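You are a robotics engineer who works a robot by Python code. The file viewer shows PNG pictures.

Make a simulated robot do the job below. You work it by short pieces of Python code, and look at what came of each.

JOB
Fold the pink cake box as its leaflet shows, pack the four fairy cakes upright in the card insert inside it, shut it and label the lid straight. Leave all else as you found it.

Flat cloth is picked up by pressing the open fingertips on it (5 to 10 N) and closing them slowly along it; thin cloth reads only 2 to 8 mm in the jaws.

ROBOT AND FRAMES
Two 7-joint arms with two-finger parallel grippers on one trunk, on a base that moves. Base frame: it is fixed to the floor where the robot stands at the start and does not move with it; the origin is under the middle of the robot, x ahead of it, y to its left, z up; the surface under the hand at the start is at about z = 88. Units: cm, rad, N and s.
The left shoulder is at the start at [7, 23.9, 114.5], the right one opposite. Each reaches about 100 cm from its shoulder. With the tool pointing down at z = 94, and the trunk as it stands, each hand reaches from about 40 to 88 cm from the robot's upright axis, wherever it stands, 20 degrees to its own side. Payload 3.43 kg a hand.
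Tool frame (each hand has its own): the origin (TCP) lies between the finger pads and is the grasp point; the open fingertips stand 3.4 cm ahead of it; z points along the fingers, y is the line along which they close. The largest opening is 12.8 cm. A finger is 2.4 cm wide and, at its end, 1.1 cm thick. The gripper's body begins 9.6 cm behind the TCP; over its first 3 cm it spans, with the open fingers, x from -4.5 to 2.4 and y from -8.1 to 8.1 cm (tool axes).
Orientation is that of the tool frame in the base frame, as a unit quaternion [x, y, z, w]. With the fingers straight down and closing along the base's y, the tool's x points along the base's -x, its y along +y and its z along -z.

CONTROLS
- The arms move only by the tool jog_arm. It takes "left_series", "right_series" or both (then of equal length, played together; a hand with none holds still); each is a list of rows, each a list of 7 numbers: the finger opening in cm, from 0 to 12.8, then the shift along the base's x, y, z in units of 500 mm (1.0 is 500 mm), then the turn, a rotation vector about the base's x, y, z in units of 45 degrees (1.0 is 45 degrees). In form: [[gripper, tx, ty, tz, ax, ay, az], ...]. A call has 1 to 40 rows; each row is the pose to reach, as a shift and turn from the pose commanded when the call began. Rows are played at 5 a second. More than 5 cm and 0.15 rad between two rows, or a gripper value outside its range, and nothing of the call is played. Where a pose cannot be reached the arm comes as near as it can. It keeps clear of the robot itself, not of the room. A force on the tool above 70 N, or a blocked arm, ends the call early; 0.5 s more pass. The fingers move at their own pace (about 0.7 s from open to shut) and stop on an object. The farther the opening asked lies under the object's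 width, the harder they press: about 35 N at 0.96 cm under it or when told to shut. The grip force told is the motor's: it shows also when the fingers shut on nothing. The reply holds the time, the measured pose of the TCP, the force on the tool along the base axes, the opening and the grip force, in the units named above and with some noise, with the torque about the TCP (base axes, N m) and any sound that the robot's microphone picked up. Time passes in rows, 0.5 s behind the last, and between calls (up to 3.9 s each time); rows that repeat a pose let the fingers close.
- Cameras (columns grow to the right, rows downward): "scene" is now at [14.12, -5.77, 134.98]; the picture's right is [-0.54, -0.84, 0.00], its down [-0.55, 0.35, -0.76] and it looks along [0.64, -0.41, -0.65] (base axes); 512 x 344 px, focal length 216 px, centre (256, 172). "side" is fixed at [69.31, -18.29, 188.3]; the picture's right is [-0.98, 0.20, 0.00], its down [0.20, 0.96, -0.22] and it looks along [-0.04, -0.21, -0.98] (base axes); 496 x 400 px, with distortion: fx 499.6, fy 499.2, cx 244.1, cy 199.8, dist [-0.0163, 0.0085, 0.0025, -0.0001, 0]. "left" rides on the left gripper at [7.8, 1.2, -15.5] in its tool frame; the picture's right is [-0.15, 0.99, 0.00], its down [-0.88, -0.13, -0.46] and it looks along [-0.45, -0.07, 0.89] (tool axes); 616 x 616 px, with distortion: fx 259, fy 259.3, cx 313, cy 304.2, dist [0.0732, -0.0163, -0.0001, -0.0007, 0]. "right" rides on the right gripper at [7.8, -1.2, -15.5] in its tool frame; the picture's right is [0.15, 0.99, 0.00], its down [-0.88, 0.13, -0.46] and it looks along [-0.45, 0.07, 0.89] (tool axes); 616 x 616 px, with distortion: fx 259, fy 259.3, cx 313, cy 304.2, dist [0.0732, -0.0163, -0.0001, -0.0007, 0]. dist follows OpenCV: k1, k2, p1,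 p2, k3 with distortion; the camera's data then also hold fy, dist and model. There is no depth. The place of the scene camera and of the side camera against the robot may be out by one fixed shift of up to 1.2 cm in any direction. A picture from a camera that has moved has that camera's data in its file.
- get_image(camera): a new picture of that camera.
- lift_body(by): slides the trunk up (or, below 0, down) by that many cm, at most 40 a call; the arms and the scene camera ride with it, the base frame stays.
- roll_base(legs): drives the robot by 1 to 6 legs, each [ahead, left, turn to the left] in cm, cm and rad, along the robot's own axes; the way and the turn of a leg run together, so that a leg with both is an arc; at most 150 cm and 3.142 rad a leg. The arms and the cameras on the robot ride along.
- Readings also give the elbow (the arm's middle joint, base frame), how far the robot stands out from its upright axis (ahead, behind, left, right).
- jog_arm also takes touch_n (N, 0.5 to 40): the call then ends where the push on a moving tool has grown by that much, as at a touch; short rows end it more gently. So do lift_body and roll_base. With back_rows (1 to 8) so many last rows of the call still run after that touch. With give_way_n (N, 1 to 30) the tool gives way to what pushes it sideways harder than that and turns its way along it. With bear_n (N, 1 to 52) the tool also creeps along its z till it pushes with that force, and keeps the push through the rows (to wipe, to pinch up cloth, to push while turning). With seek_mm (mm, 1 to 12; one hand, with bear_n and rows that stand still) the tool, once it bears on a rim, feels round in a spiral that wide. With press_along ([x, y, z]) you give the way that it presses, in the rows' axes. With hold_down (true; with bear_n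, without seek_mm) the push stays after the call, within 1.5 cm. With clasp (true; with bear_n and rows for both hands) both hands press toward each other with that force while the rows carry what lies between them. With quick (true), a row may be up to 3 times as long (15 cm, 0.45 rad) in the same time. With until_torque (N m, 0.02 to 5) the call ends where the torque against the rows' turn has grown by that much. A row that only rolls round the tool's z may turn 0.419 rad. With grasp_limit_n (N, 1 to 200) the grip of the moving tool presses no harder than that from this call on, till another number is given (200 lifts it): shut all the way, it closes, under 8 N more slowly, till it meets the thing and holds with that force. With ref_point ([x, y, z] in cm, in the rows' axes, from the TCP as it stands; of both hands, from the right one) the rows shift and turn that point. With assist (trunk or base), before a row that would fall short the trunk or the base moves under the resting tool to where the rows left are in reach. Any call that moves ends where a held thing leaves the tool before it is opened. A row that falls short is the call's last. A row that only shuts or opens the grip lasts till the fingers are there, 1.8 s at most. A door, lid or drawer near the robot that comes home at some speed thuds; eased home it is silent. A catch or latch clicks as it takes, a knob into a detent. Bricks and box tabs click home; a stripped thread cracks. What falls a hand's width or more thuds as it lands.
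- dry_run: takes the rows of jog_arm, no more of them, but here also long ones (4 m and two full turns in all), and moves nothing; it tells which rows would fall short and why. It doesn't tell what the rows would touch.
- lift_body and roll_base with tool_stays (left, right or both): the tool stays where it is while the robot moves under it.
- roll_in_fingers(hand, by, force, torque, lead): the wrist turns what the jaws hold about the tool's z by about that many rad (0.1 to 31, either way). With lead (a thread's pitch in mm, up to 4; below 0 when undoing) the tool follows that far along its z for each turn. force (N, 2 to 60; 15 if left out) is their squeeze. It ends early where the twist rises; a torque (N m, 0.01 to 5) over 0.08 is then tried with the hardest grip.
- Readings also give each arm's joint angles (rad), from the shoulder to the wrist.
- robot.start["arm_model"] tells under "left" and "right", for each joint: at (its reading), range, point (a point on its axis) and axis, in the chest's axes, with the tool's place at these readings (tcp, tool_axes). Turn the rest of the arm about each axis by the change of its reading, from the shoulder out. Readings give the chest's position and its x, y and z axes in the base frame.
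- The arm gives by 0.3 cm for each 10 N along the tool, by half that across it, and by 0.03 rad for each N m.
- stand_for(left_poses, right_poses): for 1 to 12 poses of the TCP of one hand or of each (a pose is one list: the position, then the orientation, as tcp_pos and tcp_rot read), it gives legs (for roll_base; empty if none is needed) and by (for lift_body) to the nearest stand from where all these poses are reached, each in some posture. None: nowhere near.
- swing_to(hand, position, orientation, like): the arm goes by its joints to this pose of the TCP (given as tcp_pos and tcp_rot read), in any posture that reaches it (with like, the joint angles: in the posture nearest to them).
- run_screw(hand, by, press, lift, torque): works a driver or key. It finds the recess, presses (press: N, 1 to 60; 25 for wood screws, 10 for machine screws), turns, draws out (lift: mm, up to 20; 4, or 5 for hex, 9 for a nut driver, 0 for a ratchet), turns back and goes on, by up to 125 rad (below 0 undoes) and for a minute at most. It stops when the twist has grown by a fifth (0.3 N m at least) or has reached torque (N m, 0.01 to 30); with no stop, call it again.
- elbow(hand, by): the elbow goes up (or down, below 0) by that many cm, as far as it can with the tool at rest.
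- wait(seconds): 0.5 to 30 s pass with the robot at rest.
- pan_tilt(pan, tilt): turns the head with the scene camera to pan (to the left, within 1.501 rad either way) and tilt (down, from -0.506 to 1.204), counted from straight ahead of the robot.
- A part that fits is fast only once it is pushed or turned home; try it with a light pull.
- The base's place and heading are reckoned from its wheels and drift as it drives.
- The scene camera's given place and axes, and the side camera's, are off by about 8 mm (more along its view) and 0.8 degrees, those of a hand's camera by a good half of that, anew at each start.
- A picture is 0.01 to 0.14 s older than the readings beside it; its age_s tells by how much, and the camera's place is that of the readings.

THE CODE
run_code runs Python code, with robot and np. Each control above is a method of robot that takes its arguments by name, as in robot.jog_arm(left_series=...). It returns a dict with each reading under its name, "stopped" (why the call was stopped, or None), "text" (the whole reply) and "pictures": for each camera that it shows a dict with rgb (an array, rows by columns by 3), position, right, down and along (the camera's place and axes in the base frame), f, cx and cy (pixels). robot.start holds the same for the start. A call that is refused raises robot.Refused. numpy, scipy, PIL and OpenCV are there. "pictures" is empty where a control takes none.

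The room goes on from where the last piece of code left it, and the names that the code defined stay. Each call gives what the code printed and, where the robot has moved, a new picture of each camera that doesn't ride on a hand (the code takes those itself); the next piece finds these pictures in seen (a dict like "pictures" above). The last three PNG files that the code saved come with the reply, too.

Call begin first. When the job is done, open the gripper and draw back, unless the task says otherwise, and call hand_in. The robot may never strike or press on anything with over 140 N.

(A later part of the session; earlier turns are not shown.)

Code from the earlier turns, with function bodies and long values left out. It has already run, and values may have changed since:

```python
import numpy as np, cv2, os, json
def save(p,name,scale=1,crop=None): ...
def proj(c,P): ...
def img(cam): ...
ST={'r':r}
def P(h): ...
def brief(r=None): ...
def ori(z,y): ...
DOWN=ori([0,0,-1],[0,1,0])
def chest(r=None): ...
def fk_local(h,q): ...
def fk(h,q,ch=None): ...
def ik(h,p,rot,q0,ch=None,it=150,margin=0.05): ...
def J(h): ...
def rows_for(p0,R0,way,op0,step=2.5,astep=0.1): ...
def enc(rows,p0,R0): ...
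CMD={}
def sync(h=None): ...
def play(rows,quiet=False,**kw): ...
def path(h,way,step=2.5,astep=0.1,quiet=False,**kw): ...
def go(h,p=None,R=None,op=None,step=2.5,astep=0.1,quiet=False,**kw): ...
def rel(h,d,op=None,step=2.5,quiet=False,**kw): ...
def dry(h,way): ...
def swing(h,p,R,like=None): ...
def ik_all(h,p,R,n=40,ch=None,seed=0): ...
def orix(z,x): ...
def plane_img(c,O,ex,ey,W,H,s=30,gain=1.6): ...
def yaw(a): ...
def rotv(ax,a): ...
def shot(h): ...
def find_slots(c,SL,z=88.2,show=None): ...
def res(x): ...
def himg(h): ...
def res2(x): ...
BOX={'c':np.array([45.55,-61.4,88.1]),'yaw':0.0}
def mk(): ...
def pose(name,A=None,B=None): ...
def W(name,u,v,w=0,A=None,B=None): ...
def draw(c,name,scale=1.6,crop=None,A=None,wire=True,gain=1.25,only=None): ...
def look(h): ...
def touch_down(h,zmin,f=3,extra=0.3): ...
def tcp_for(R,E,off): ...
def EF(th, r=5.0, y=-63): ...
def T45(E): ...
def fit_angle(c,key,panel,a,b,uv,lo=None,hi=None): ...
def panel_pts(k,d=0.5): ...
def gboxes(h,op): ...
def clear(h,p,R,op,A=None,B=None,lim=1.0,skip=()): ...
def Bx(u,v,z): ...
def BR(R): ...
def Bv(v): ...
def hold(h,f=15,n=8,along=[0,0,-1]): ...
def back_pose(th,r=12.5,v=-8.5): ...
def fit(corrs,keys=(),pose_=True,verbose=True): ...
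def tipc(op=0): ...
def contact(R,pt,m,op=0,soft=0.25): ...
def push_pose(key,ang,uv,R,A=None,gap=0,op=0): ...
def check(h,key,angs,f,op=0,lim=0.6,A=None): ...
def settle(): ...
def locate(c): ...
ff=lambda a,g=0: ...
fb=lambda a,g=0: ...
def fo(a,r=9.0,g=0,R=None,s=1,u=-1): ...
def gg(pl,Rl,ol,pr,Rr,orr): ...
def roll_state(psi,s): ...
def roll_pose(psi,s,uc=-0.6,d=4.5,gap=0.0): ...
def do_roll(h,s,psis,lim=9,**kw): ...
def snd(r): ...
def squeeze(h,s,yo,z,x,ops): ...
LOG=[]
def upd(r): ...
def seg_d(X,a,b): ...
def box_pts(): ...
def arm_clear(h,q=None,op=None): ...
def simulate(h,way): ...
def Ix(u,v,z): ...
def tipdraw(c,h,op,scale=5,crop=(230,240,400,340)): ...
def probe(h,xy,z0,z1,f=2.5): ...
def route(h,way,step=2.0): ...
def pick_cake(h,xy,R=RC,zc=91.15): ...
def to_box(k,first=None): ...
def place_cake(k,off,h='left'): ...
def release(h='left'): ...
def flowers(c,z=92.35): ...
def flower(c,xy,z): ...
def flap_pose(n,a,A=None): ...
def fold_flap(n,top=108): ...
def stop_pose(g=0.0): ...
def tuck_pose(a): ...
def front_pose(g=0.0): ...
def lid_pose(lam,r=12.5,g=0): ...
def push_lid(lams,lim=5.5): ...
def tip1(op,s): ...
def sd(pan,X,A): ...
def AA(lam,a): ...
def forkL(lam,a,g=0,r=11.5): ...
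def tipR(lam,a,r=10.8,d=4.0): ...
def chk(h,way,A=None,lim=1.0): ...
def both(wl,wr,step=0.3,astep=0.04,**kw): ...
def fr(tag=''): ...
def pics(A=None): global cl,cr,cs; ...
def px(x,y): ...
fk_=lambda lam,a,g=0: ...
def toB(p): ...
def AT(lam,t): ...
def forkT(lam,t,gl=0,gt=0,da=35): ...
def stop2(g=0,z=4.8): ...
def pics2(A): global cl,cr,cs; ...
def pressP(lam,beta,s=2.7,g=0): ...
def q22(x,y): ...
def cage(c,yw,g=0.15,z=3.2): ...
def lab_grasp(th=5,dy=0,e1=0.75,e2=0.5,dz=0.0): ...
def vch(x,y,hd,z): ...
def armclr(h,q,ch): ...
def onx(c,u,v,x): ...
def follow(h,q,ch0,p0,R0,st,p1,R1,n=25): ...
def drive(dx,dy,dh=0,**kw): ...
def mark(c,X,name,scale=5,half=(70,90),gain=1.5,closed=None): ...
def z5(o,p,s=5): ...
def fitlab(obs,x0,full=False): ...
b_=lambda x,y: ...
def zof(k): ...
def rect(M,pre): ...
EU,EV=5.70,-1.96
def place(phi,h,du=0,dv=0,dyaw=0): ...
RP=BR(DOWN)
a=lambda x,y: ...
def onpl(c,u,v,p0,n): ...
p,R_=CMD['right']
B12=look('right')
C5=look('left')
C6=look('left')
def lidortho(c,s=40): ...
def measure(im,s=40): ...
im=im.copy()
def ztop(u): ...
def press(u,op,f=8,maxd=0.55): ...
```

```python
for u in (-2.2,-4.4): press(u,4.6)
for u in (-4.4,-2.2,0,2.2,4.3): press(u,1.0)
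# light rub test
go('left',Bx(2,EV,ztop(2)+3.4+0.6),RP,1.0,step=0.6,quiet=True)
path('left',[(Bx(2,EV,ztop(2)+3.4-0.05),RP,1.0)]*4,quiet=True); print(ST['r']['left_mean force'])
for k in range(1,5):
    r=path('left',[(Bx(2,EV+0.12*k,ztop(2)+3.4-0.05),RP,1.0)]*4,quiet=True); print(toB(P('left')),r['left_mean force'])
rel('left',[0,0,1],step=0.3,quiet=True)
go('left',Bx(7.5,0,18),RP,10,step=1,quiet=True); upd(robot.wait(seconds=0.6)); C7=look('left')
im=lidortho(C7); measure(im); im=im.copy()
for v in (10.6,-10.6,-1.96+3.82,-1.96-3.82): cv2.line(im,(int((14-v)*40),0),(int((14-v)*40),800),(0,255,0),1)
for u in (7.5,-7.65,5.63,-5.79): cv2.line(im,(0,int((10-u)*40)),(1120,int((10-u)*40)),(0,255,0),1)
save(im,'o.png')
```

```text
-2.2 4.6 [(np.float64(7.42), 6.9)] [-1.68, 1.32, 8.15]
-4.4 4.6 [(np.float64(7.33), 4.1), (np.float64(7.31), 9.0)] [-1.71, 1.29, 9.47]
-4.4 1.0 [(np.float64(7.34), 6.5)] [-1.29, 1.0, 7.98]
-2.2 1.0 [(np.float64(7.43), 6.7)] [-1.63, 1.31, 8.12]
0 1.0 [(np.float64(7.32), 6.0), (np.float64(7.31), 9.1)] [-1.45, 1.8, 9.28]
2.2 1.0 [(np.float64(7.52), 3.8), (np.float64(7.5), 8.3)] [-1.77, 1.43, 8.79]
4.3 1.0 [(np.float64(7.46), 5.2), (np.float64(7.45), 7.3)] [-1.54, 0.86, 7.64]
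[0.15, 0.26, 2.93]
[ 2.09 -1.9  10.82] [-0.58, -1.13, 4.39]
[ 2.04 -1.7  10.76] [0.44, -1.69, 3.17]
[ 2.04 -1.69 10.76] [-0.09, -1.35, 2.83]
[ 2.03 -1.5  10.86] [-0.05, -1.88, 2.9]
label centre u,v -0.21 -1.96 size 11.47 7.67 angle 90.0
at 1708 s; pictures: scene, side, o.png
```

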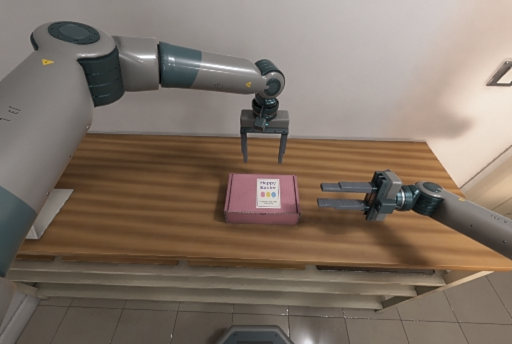

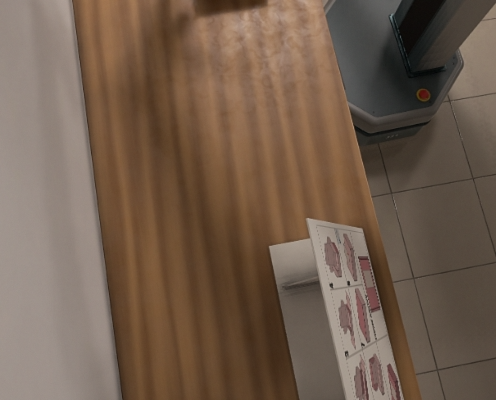

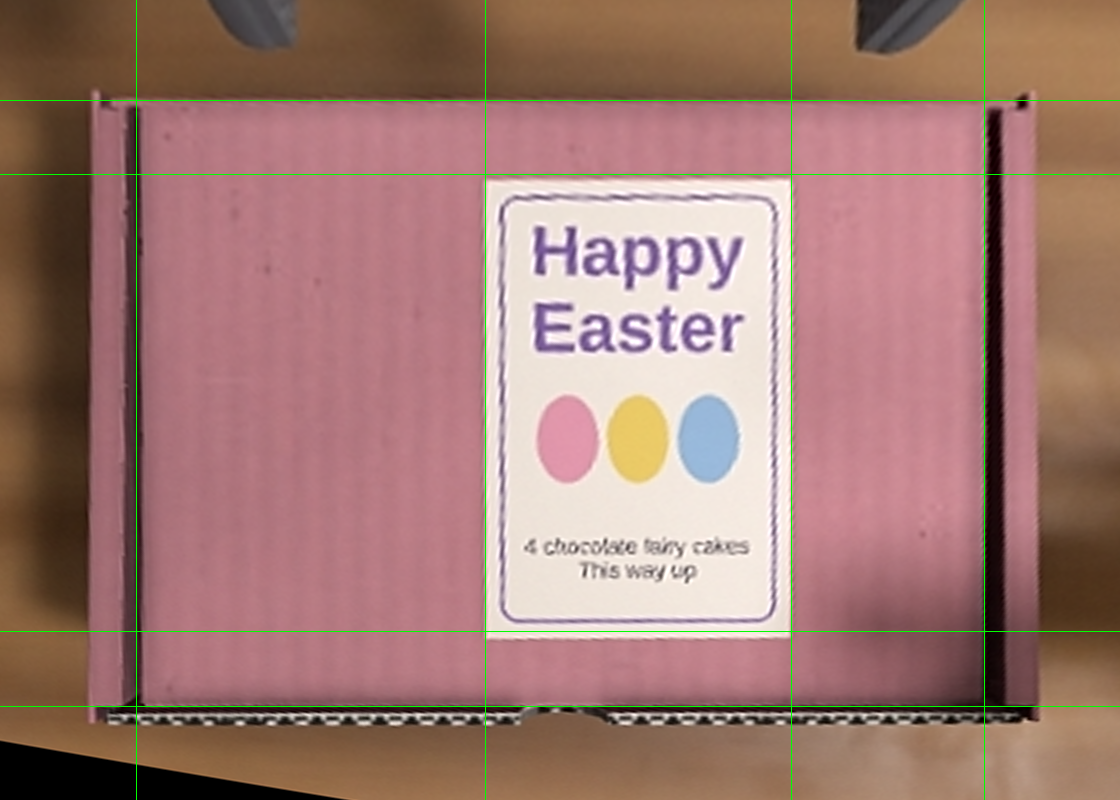

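```python
for u in (3.8,-0.1,-4.0): press(u,3.0,f=12.5)
go('left',Bx(7.5,0,18),RP,10,step=1,quiet=True); upd(robot.wait(seconds=0.6)); C8=look('left'); measure(lidortho(C8))
# views from the left-front and the right
Rv1=orix([0.25,-0.75,-0.6],[0,0,1]); way=[([50,-85,116],yaw(60)*DOWN,12.8),([45,-79,107],Rv1,12.8)]
print(dry('left',way),chk('left',way,lim=3)); route('left',way)
Rv2=orix([0.2,0.85,-0.45],[0,0,1]); way=[([46,-124,108],orix([0.1,0.95,-0.25],[0.7,0,0.7]),12.8),([47,-123,103],Rv2,12.8)]
print(dry('right',way),chk('right',way,lim=3)); route('right',way); upd(robot.wait(seconds=2))
cl=look('left'); cr=look('right'); cs=img('scene')
draw(cl,'l.png',scale=2.5,crop=(120,40,520,380),wire=False,gain=1.1); draw(cr,'r.png',scale=2.5,crop=(120,40,520,380),wire=False,gain=1.1); draw(cs,'s.png',scale=7,crop=(200,150,330,240),wire=False)
```

```text
3.8 3.0 [(np.float64(7.61), 4.5), (np.float64(7.59), 8.4), (np.float64(7.59), 11.1)] [-4.36, 2.03, 11.42]
-0.1 3.0 [(np.float64(7.42), 3.8), (np.float64(7.42), 7.4), (np.float64(7.4), 11.4)] [-0.15, 1.68, 11.24]
-4.0 3.0 [(np.float64(7.23), 4.6), (np.float64(7.21), 8.7), (np.float64(7.21), 11.7)] [-3.91, 1.99, 11.89]
label centre u,v -0.14 -1.86 size 11.46 7.68 angle 89.78
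every row is in reach {}
every row is in reach {}
at 1748 s; pictures: scene, side, l.png, r.png, s.png
```

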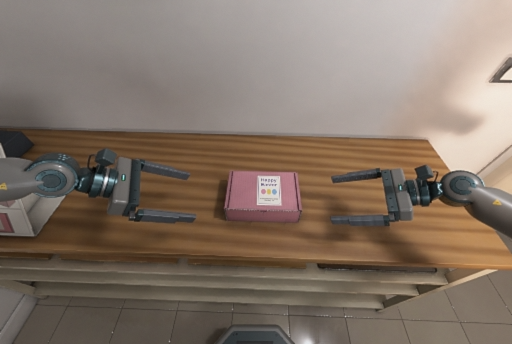

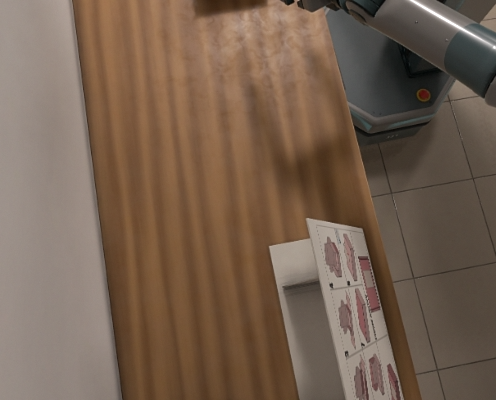

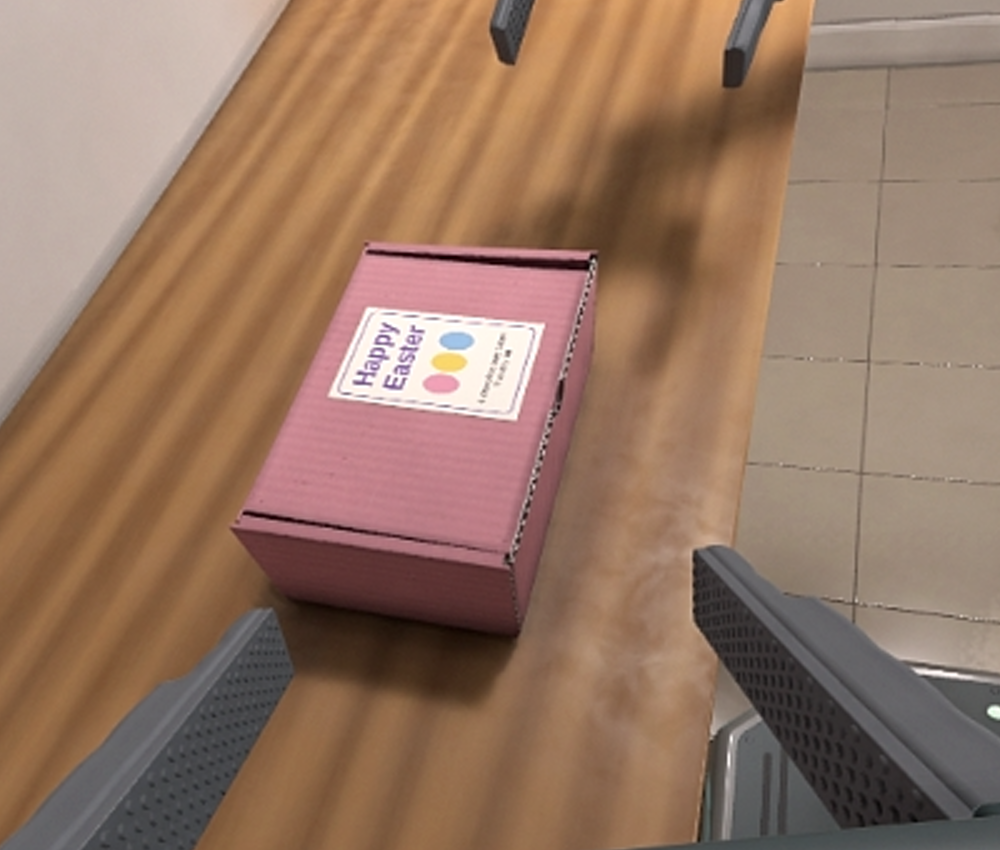

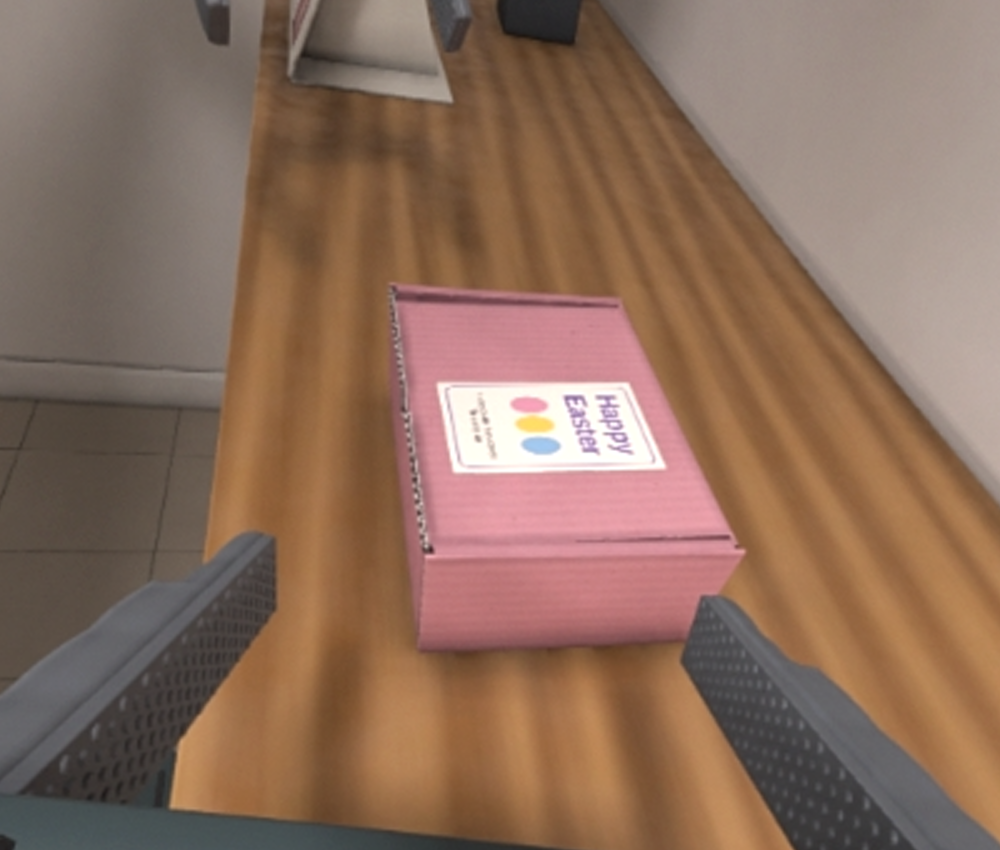

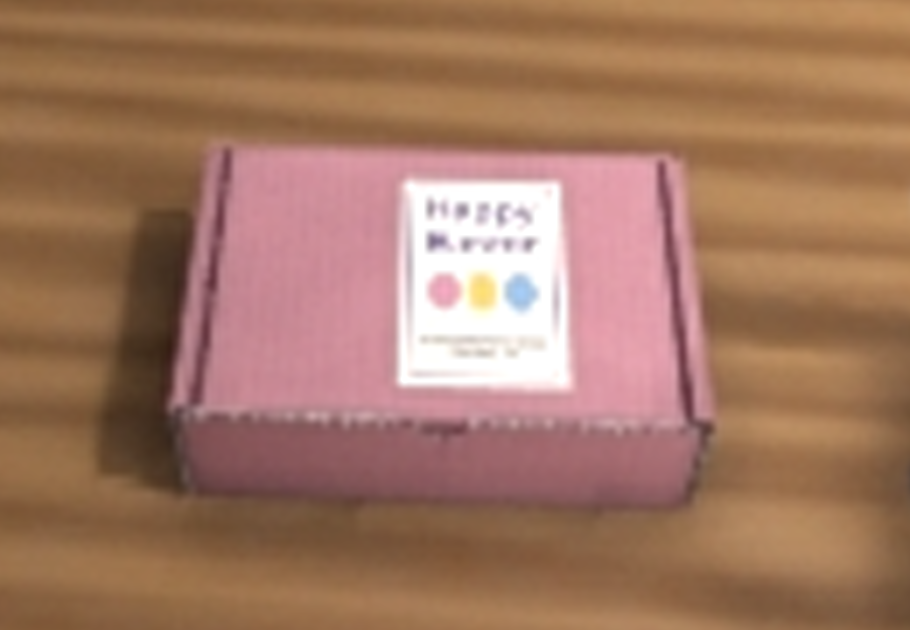

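```python
route('left',[([42,-72,120],None,12.8)]); route('right',[([42,-130,118],None,12.8)])
upd(robot.wait(seconds=8)); upd(robot.pan_tilt(pan=0.3,tilt=0.8))
cs=img('scene'); sd_=img('side'); s0=robot.start['pictures']['side']['rgb']
save(np.hstack([s0,sd_['rgb']]),'o.png'); draw(cs,'s.png',scale=2.4,wire=False)
print([ (t,s) for t,s in LOG]); brief()
```

```text
[(636.3, ['heard: click, click']), (697.0, ['heard: click, click'])]
t 1761.9 stopped: None
  left p [ 41.82 -71.92 119.73] z [ 0.25 -0.76 -0.6 ] y [-0.95 -0.31  0.  ] F [-1.   0.7  0.2] op 12.77 g 0.0 elb [ 10. -32. 134.] q [ 1.78  1.53 -1.77  2.33 -1.03  0.78 -0.69]
  right p [  42.19 -129.95  117.76] z [ 0.2   0.86 -0.46] y [ 0.97 -0.23  0.  ] F [-0.4 -0.5 -0.4] op 12.77 g 0.1 elb [   8. -166.  137.] q [ 0.23  1.66 -0.46  2.18 -0.51  0.74 -1.4 ]
at 1762 s; pictures: scene, side, o.png, s.png
```

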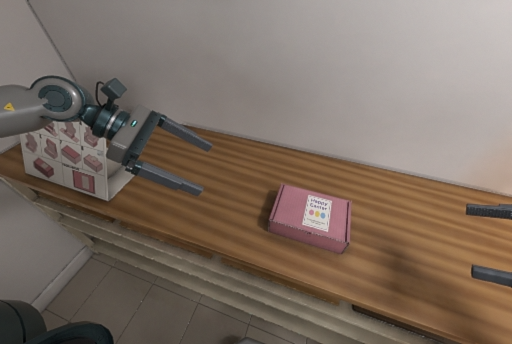

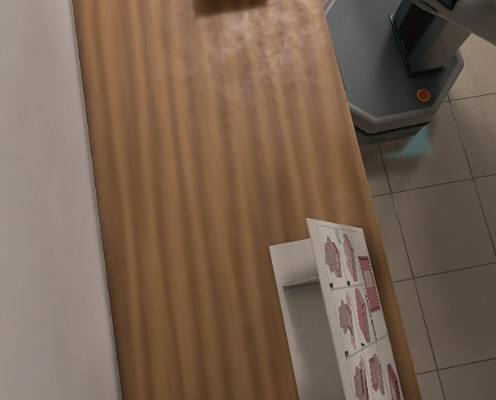

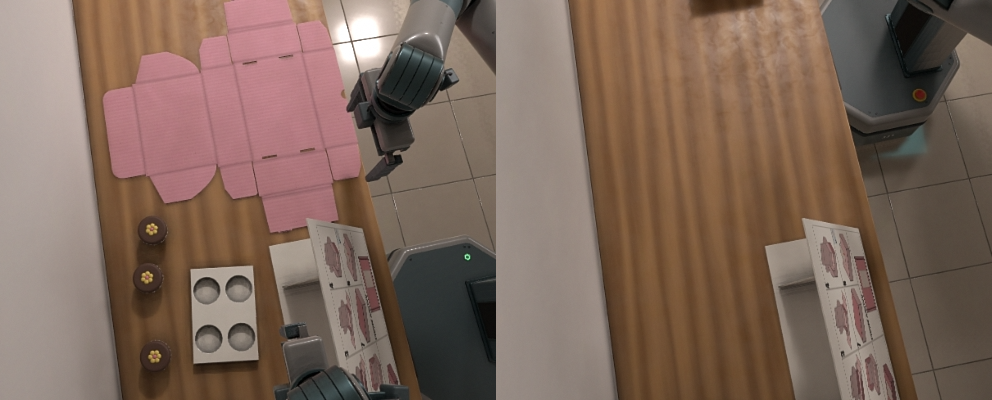

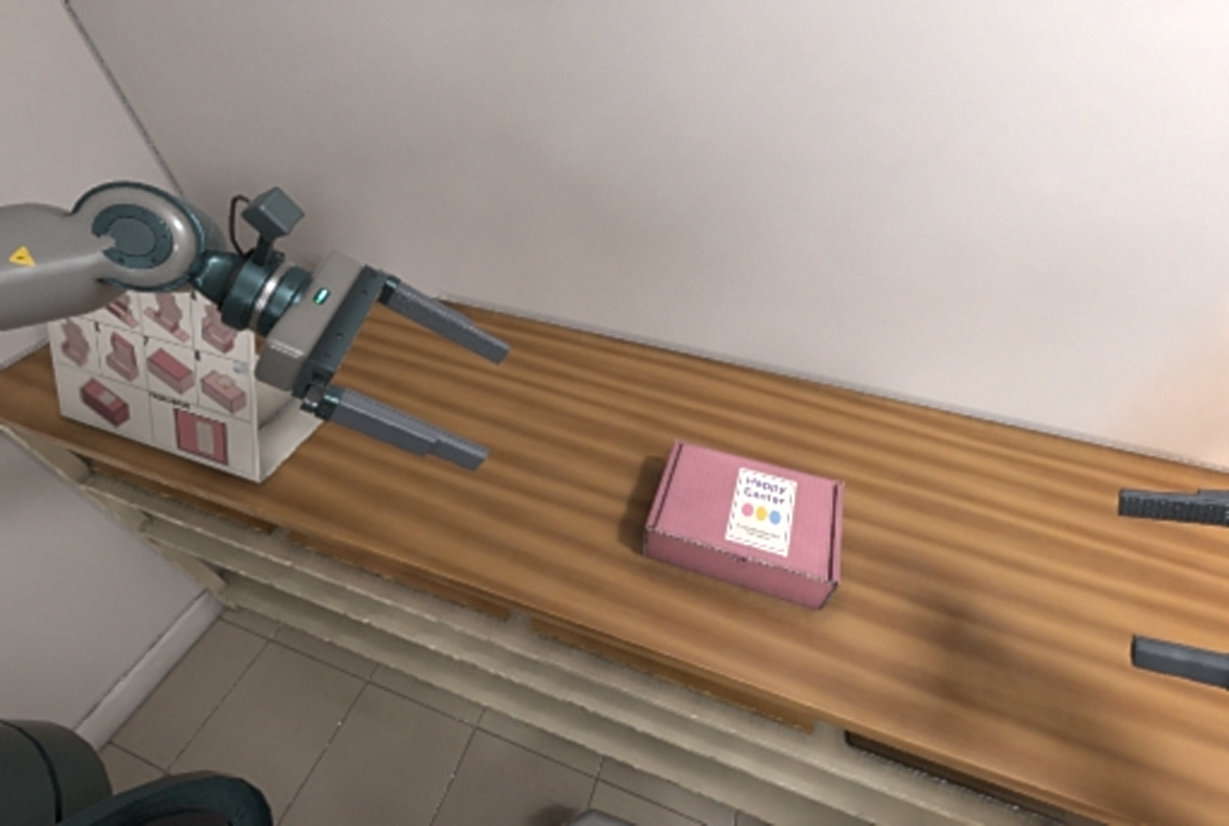

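Request:
hand_in()

```text
Handed in.
```

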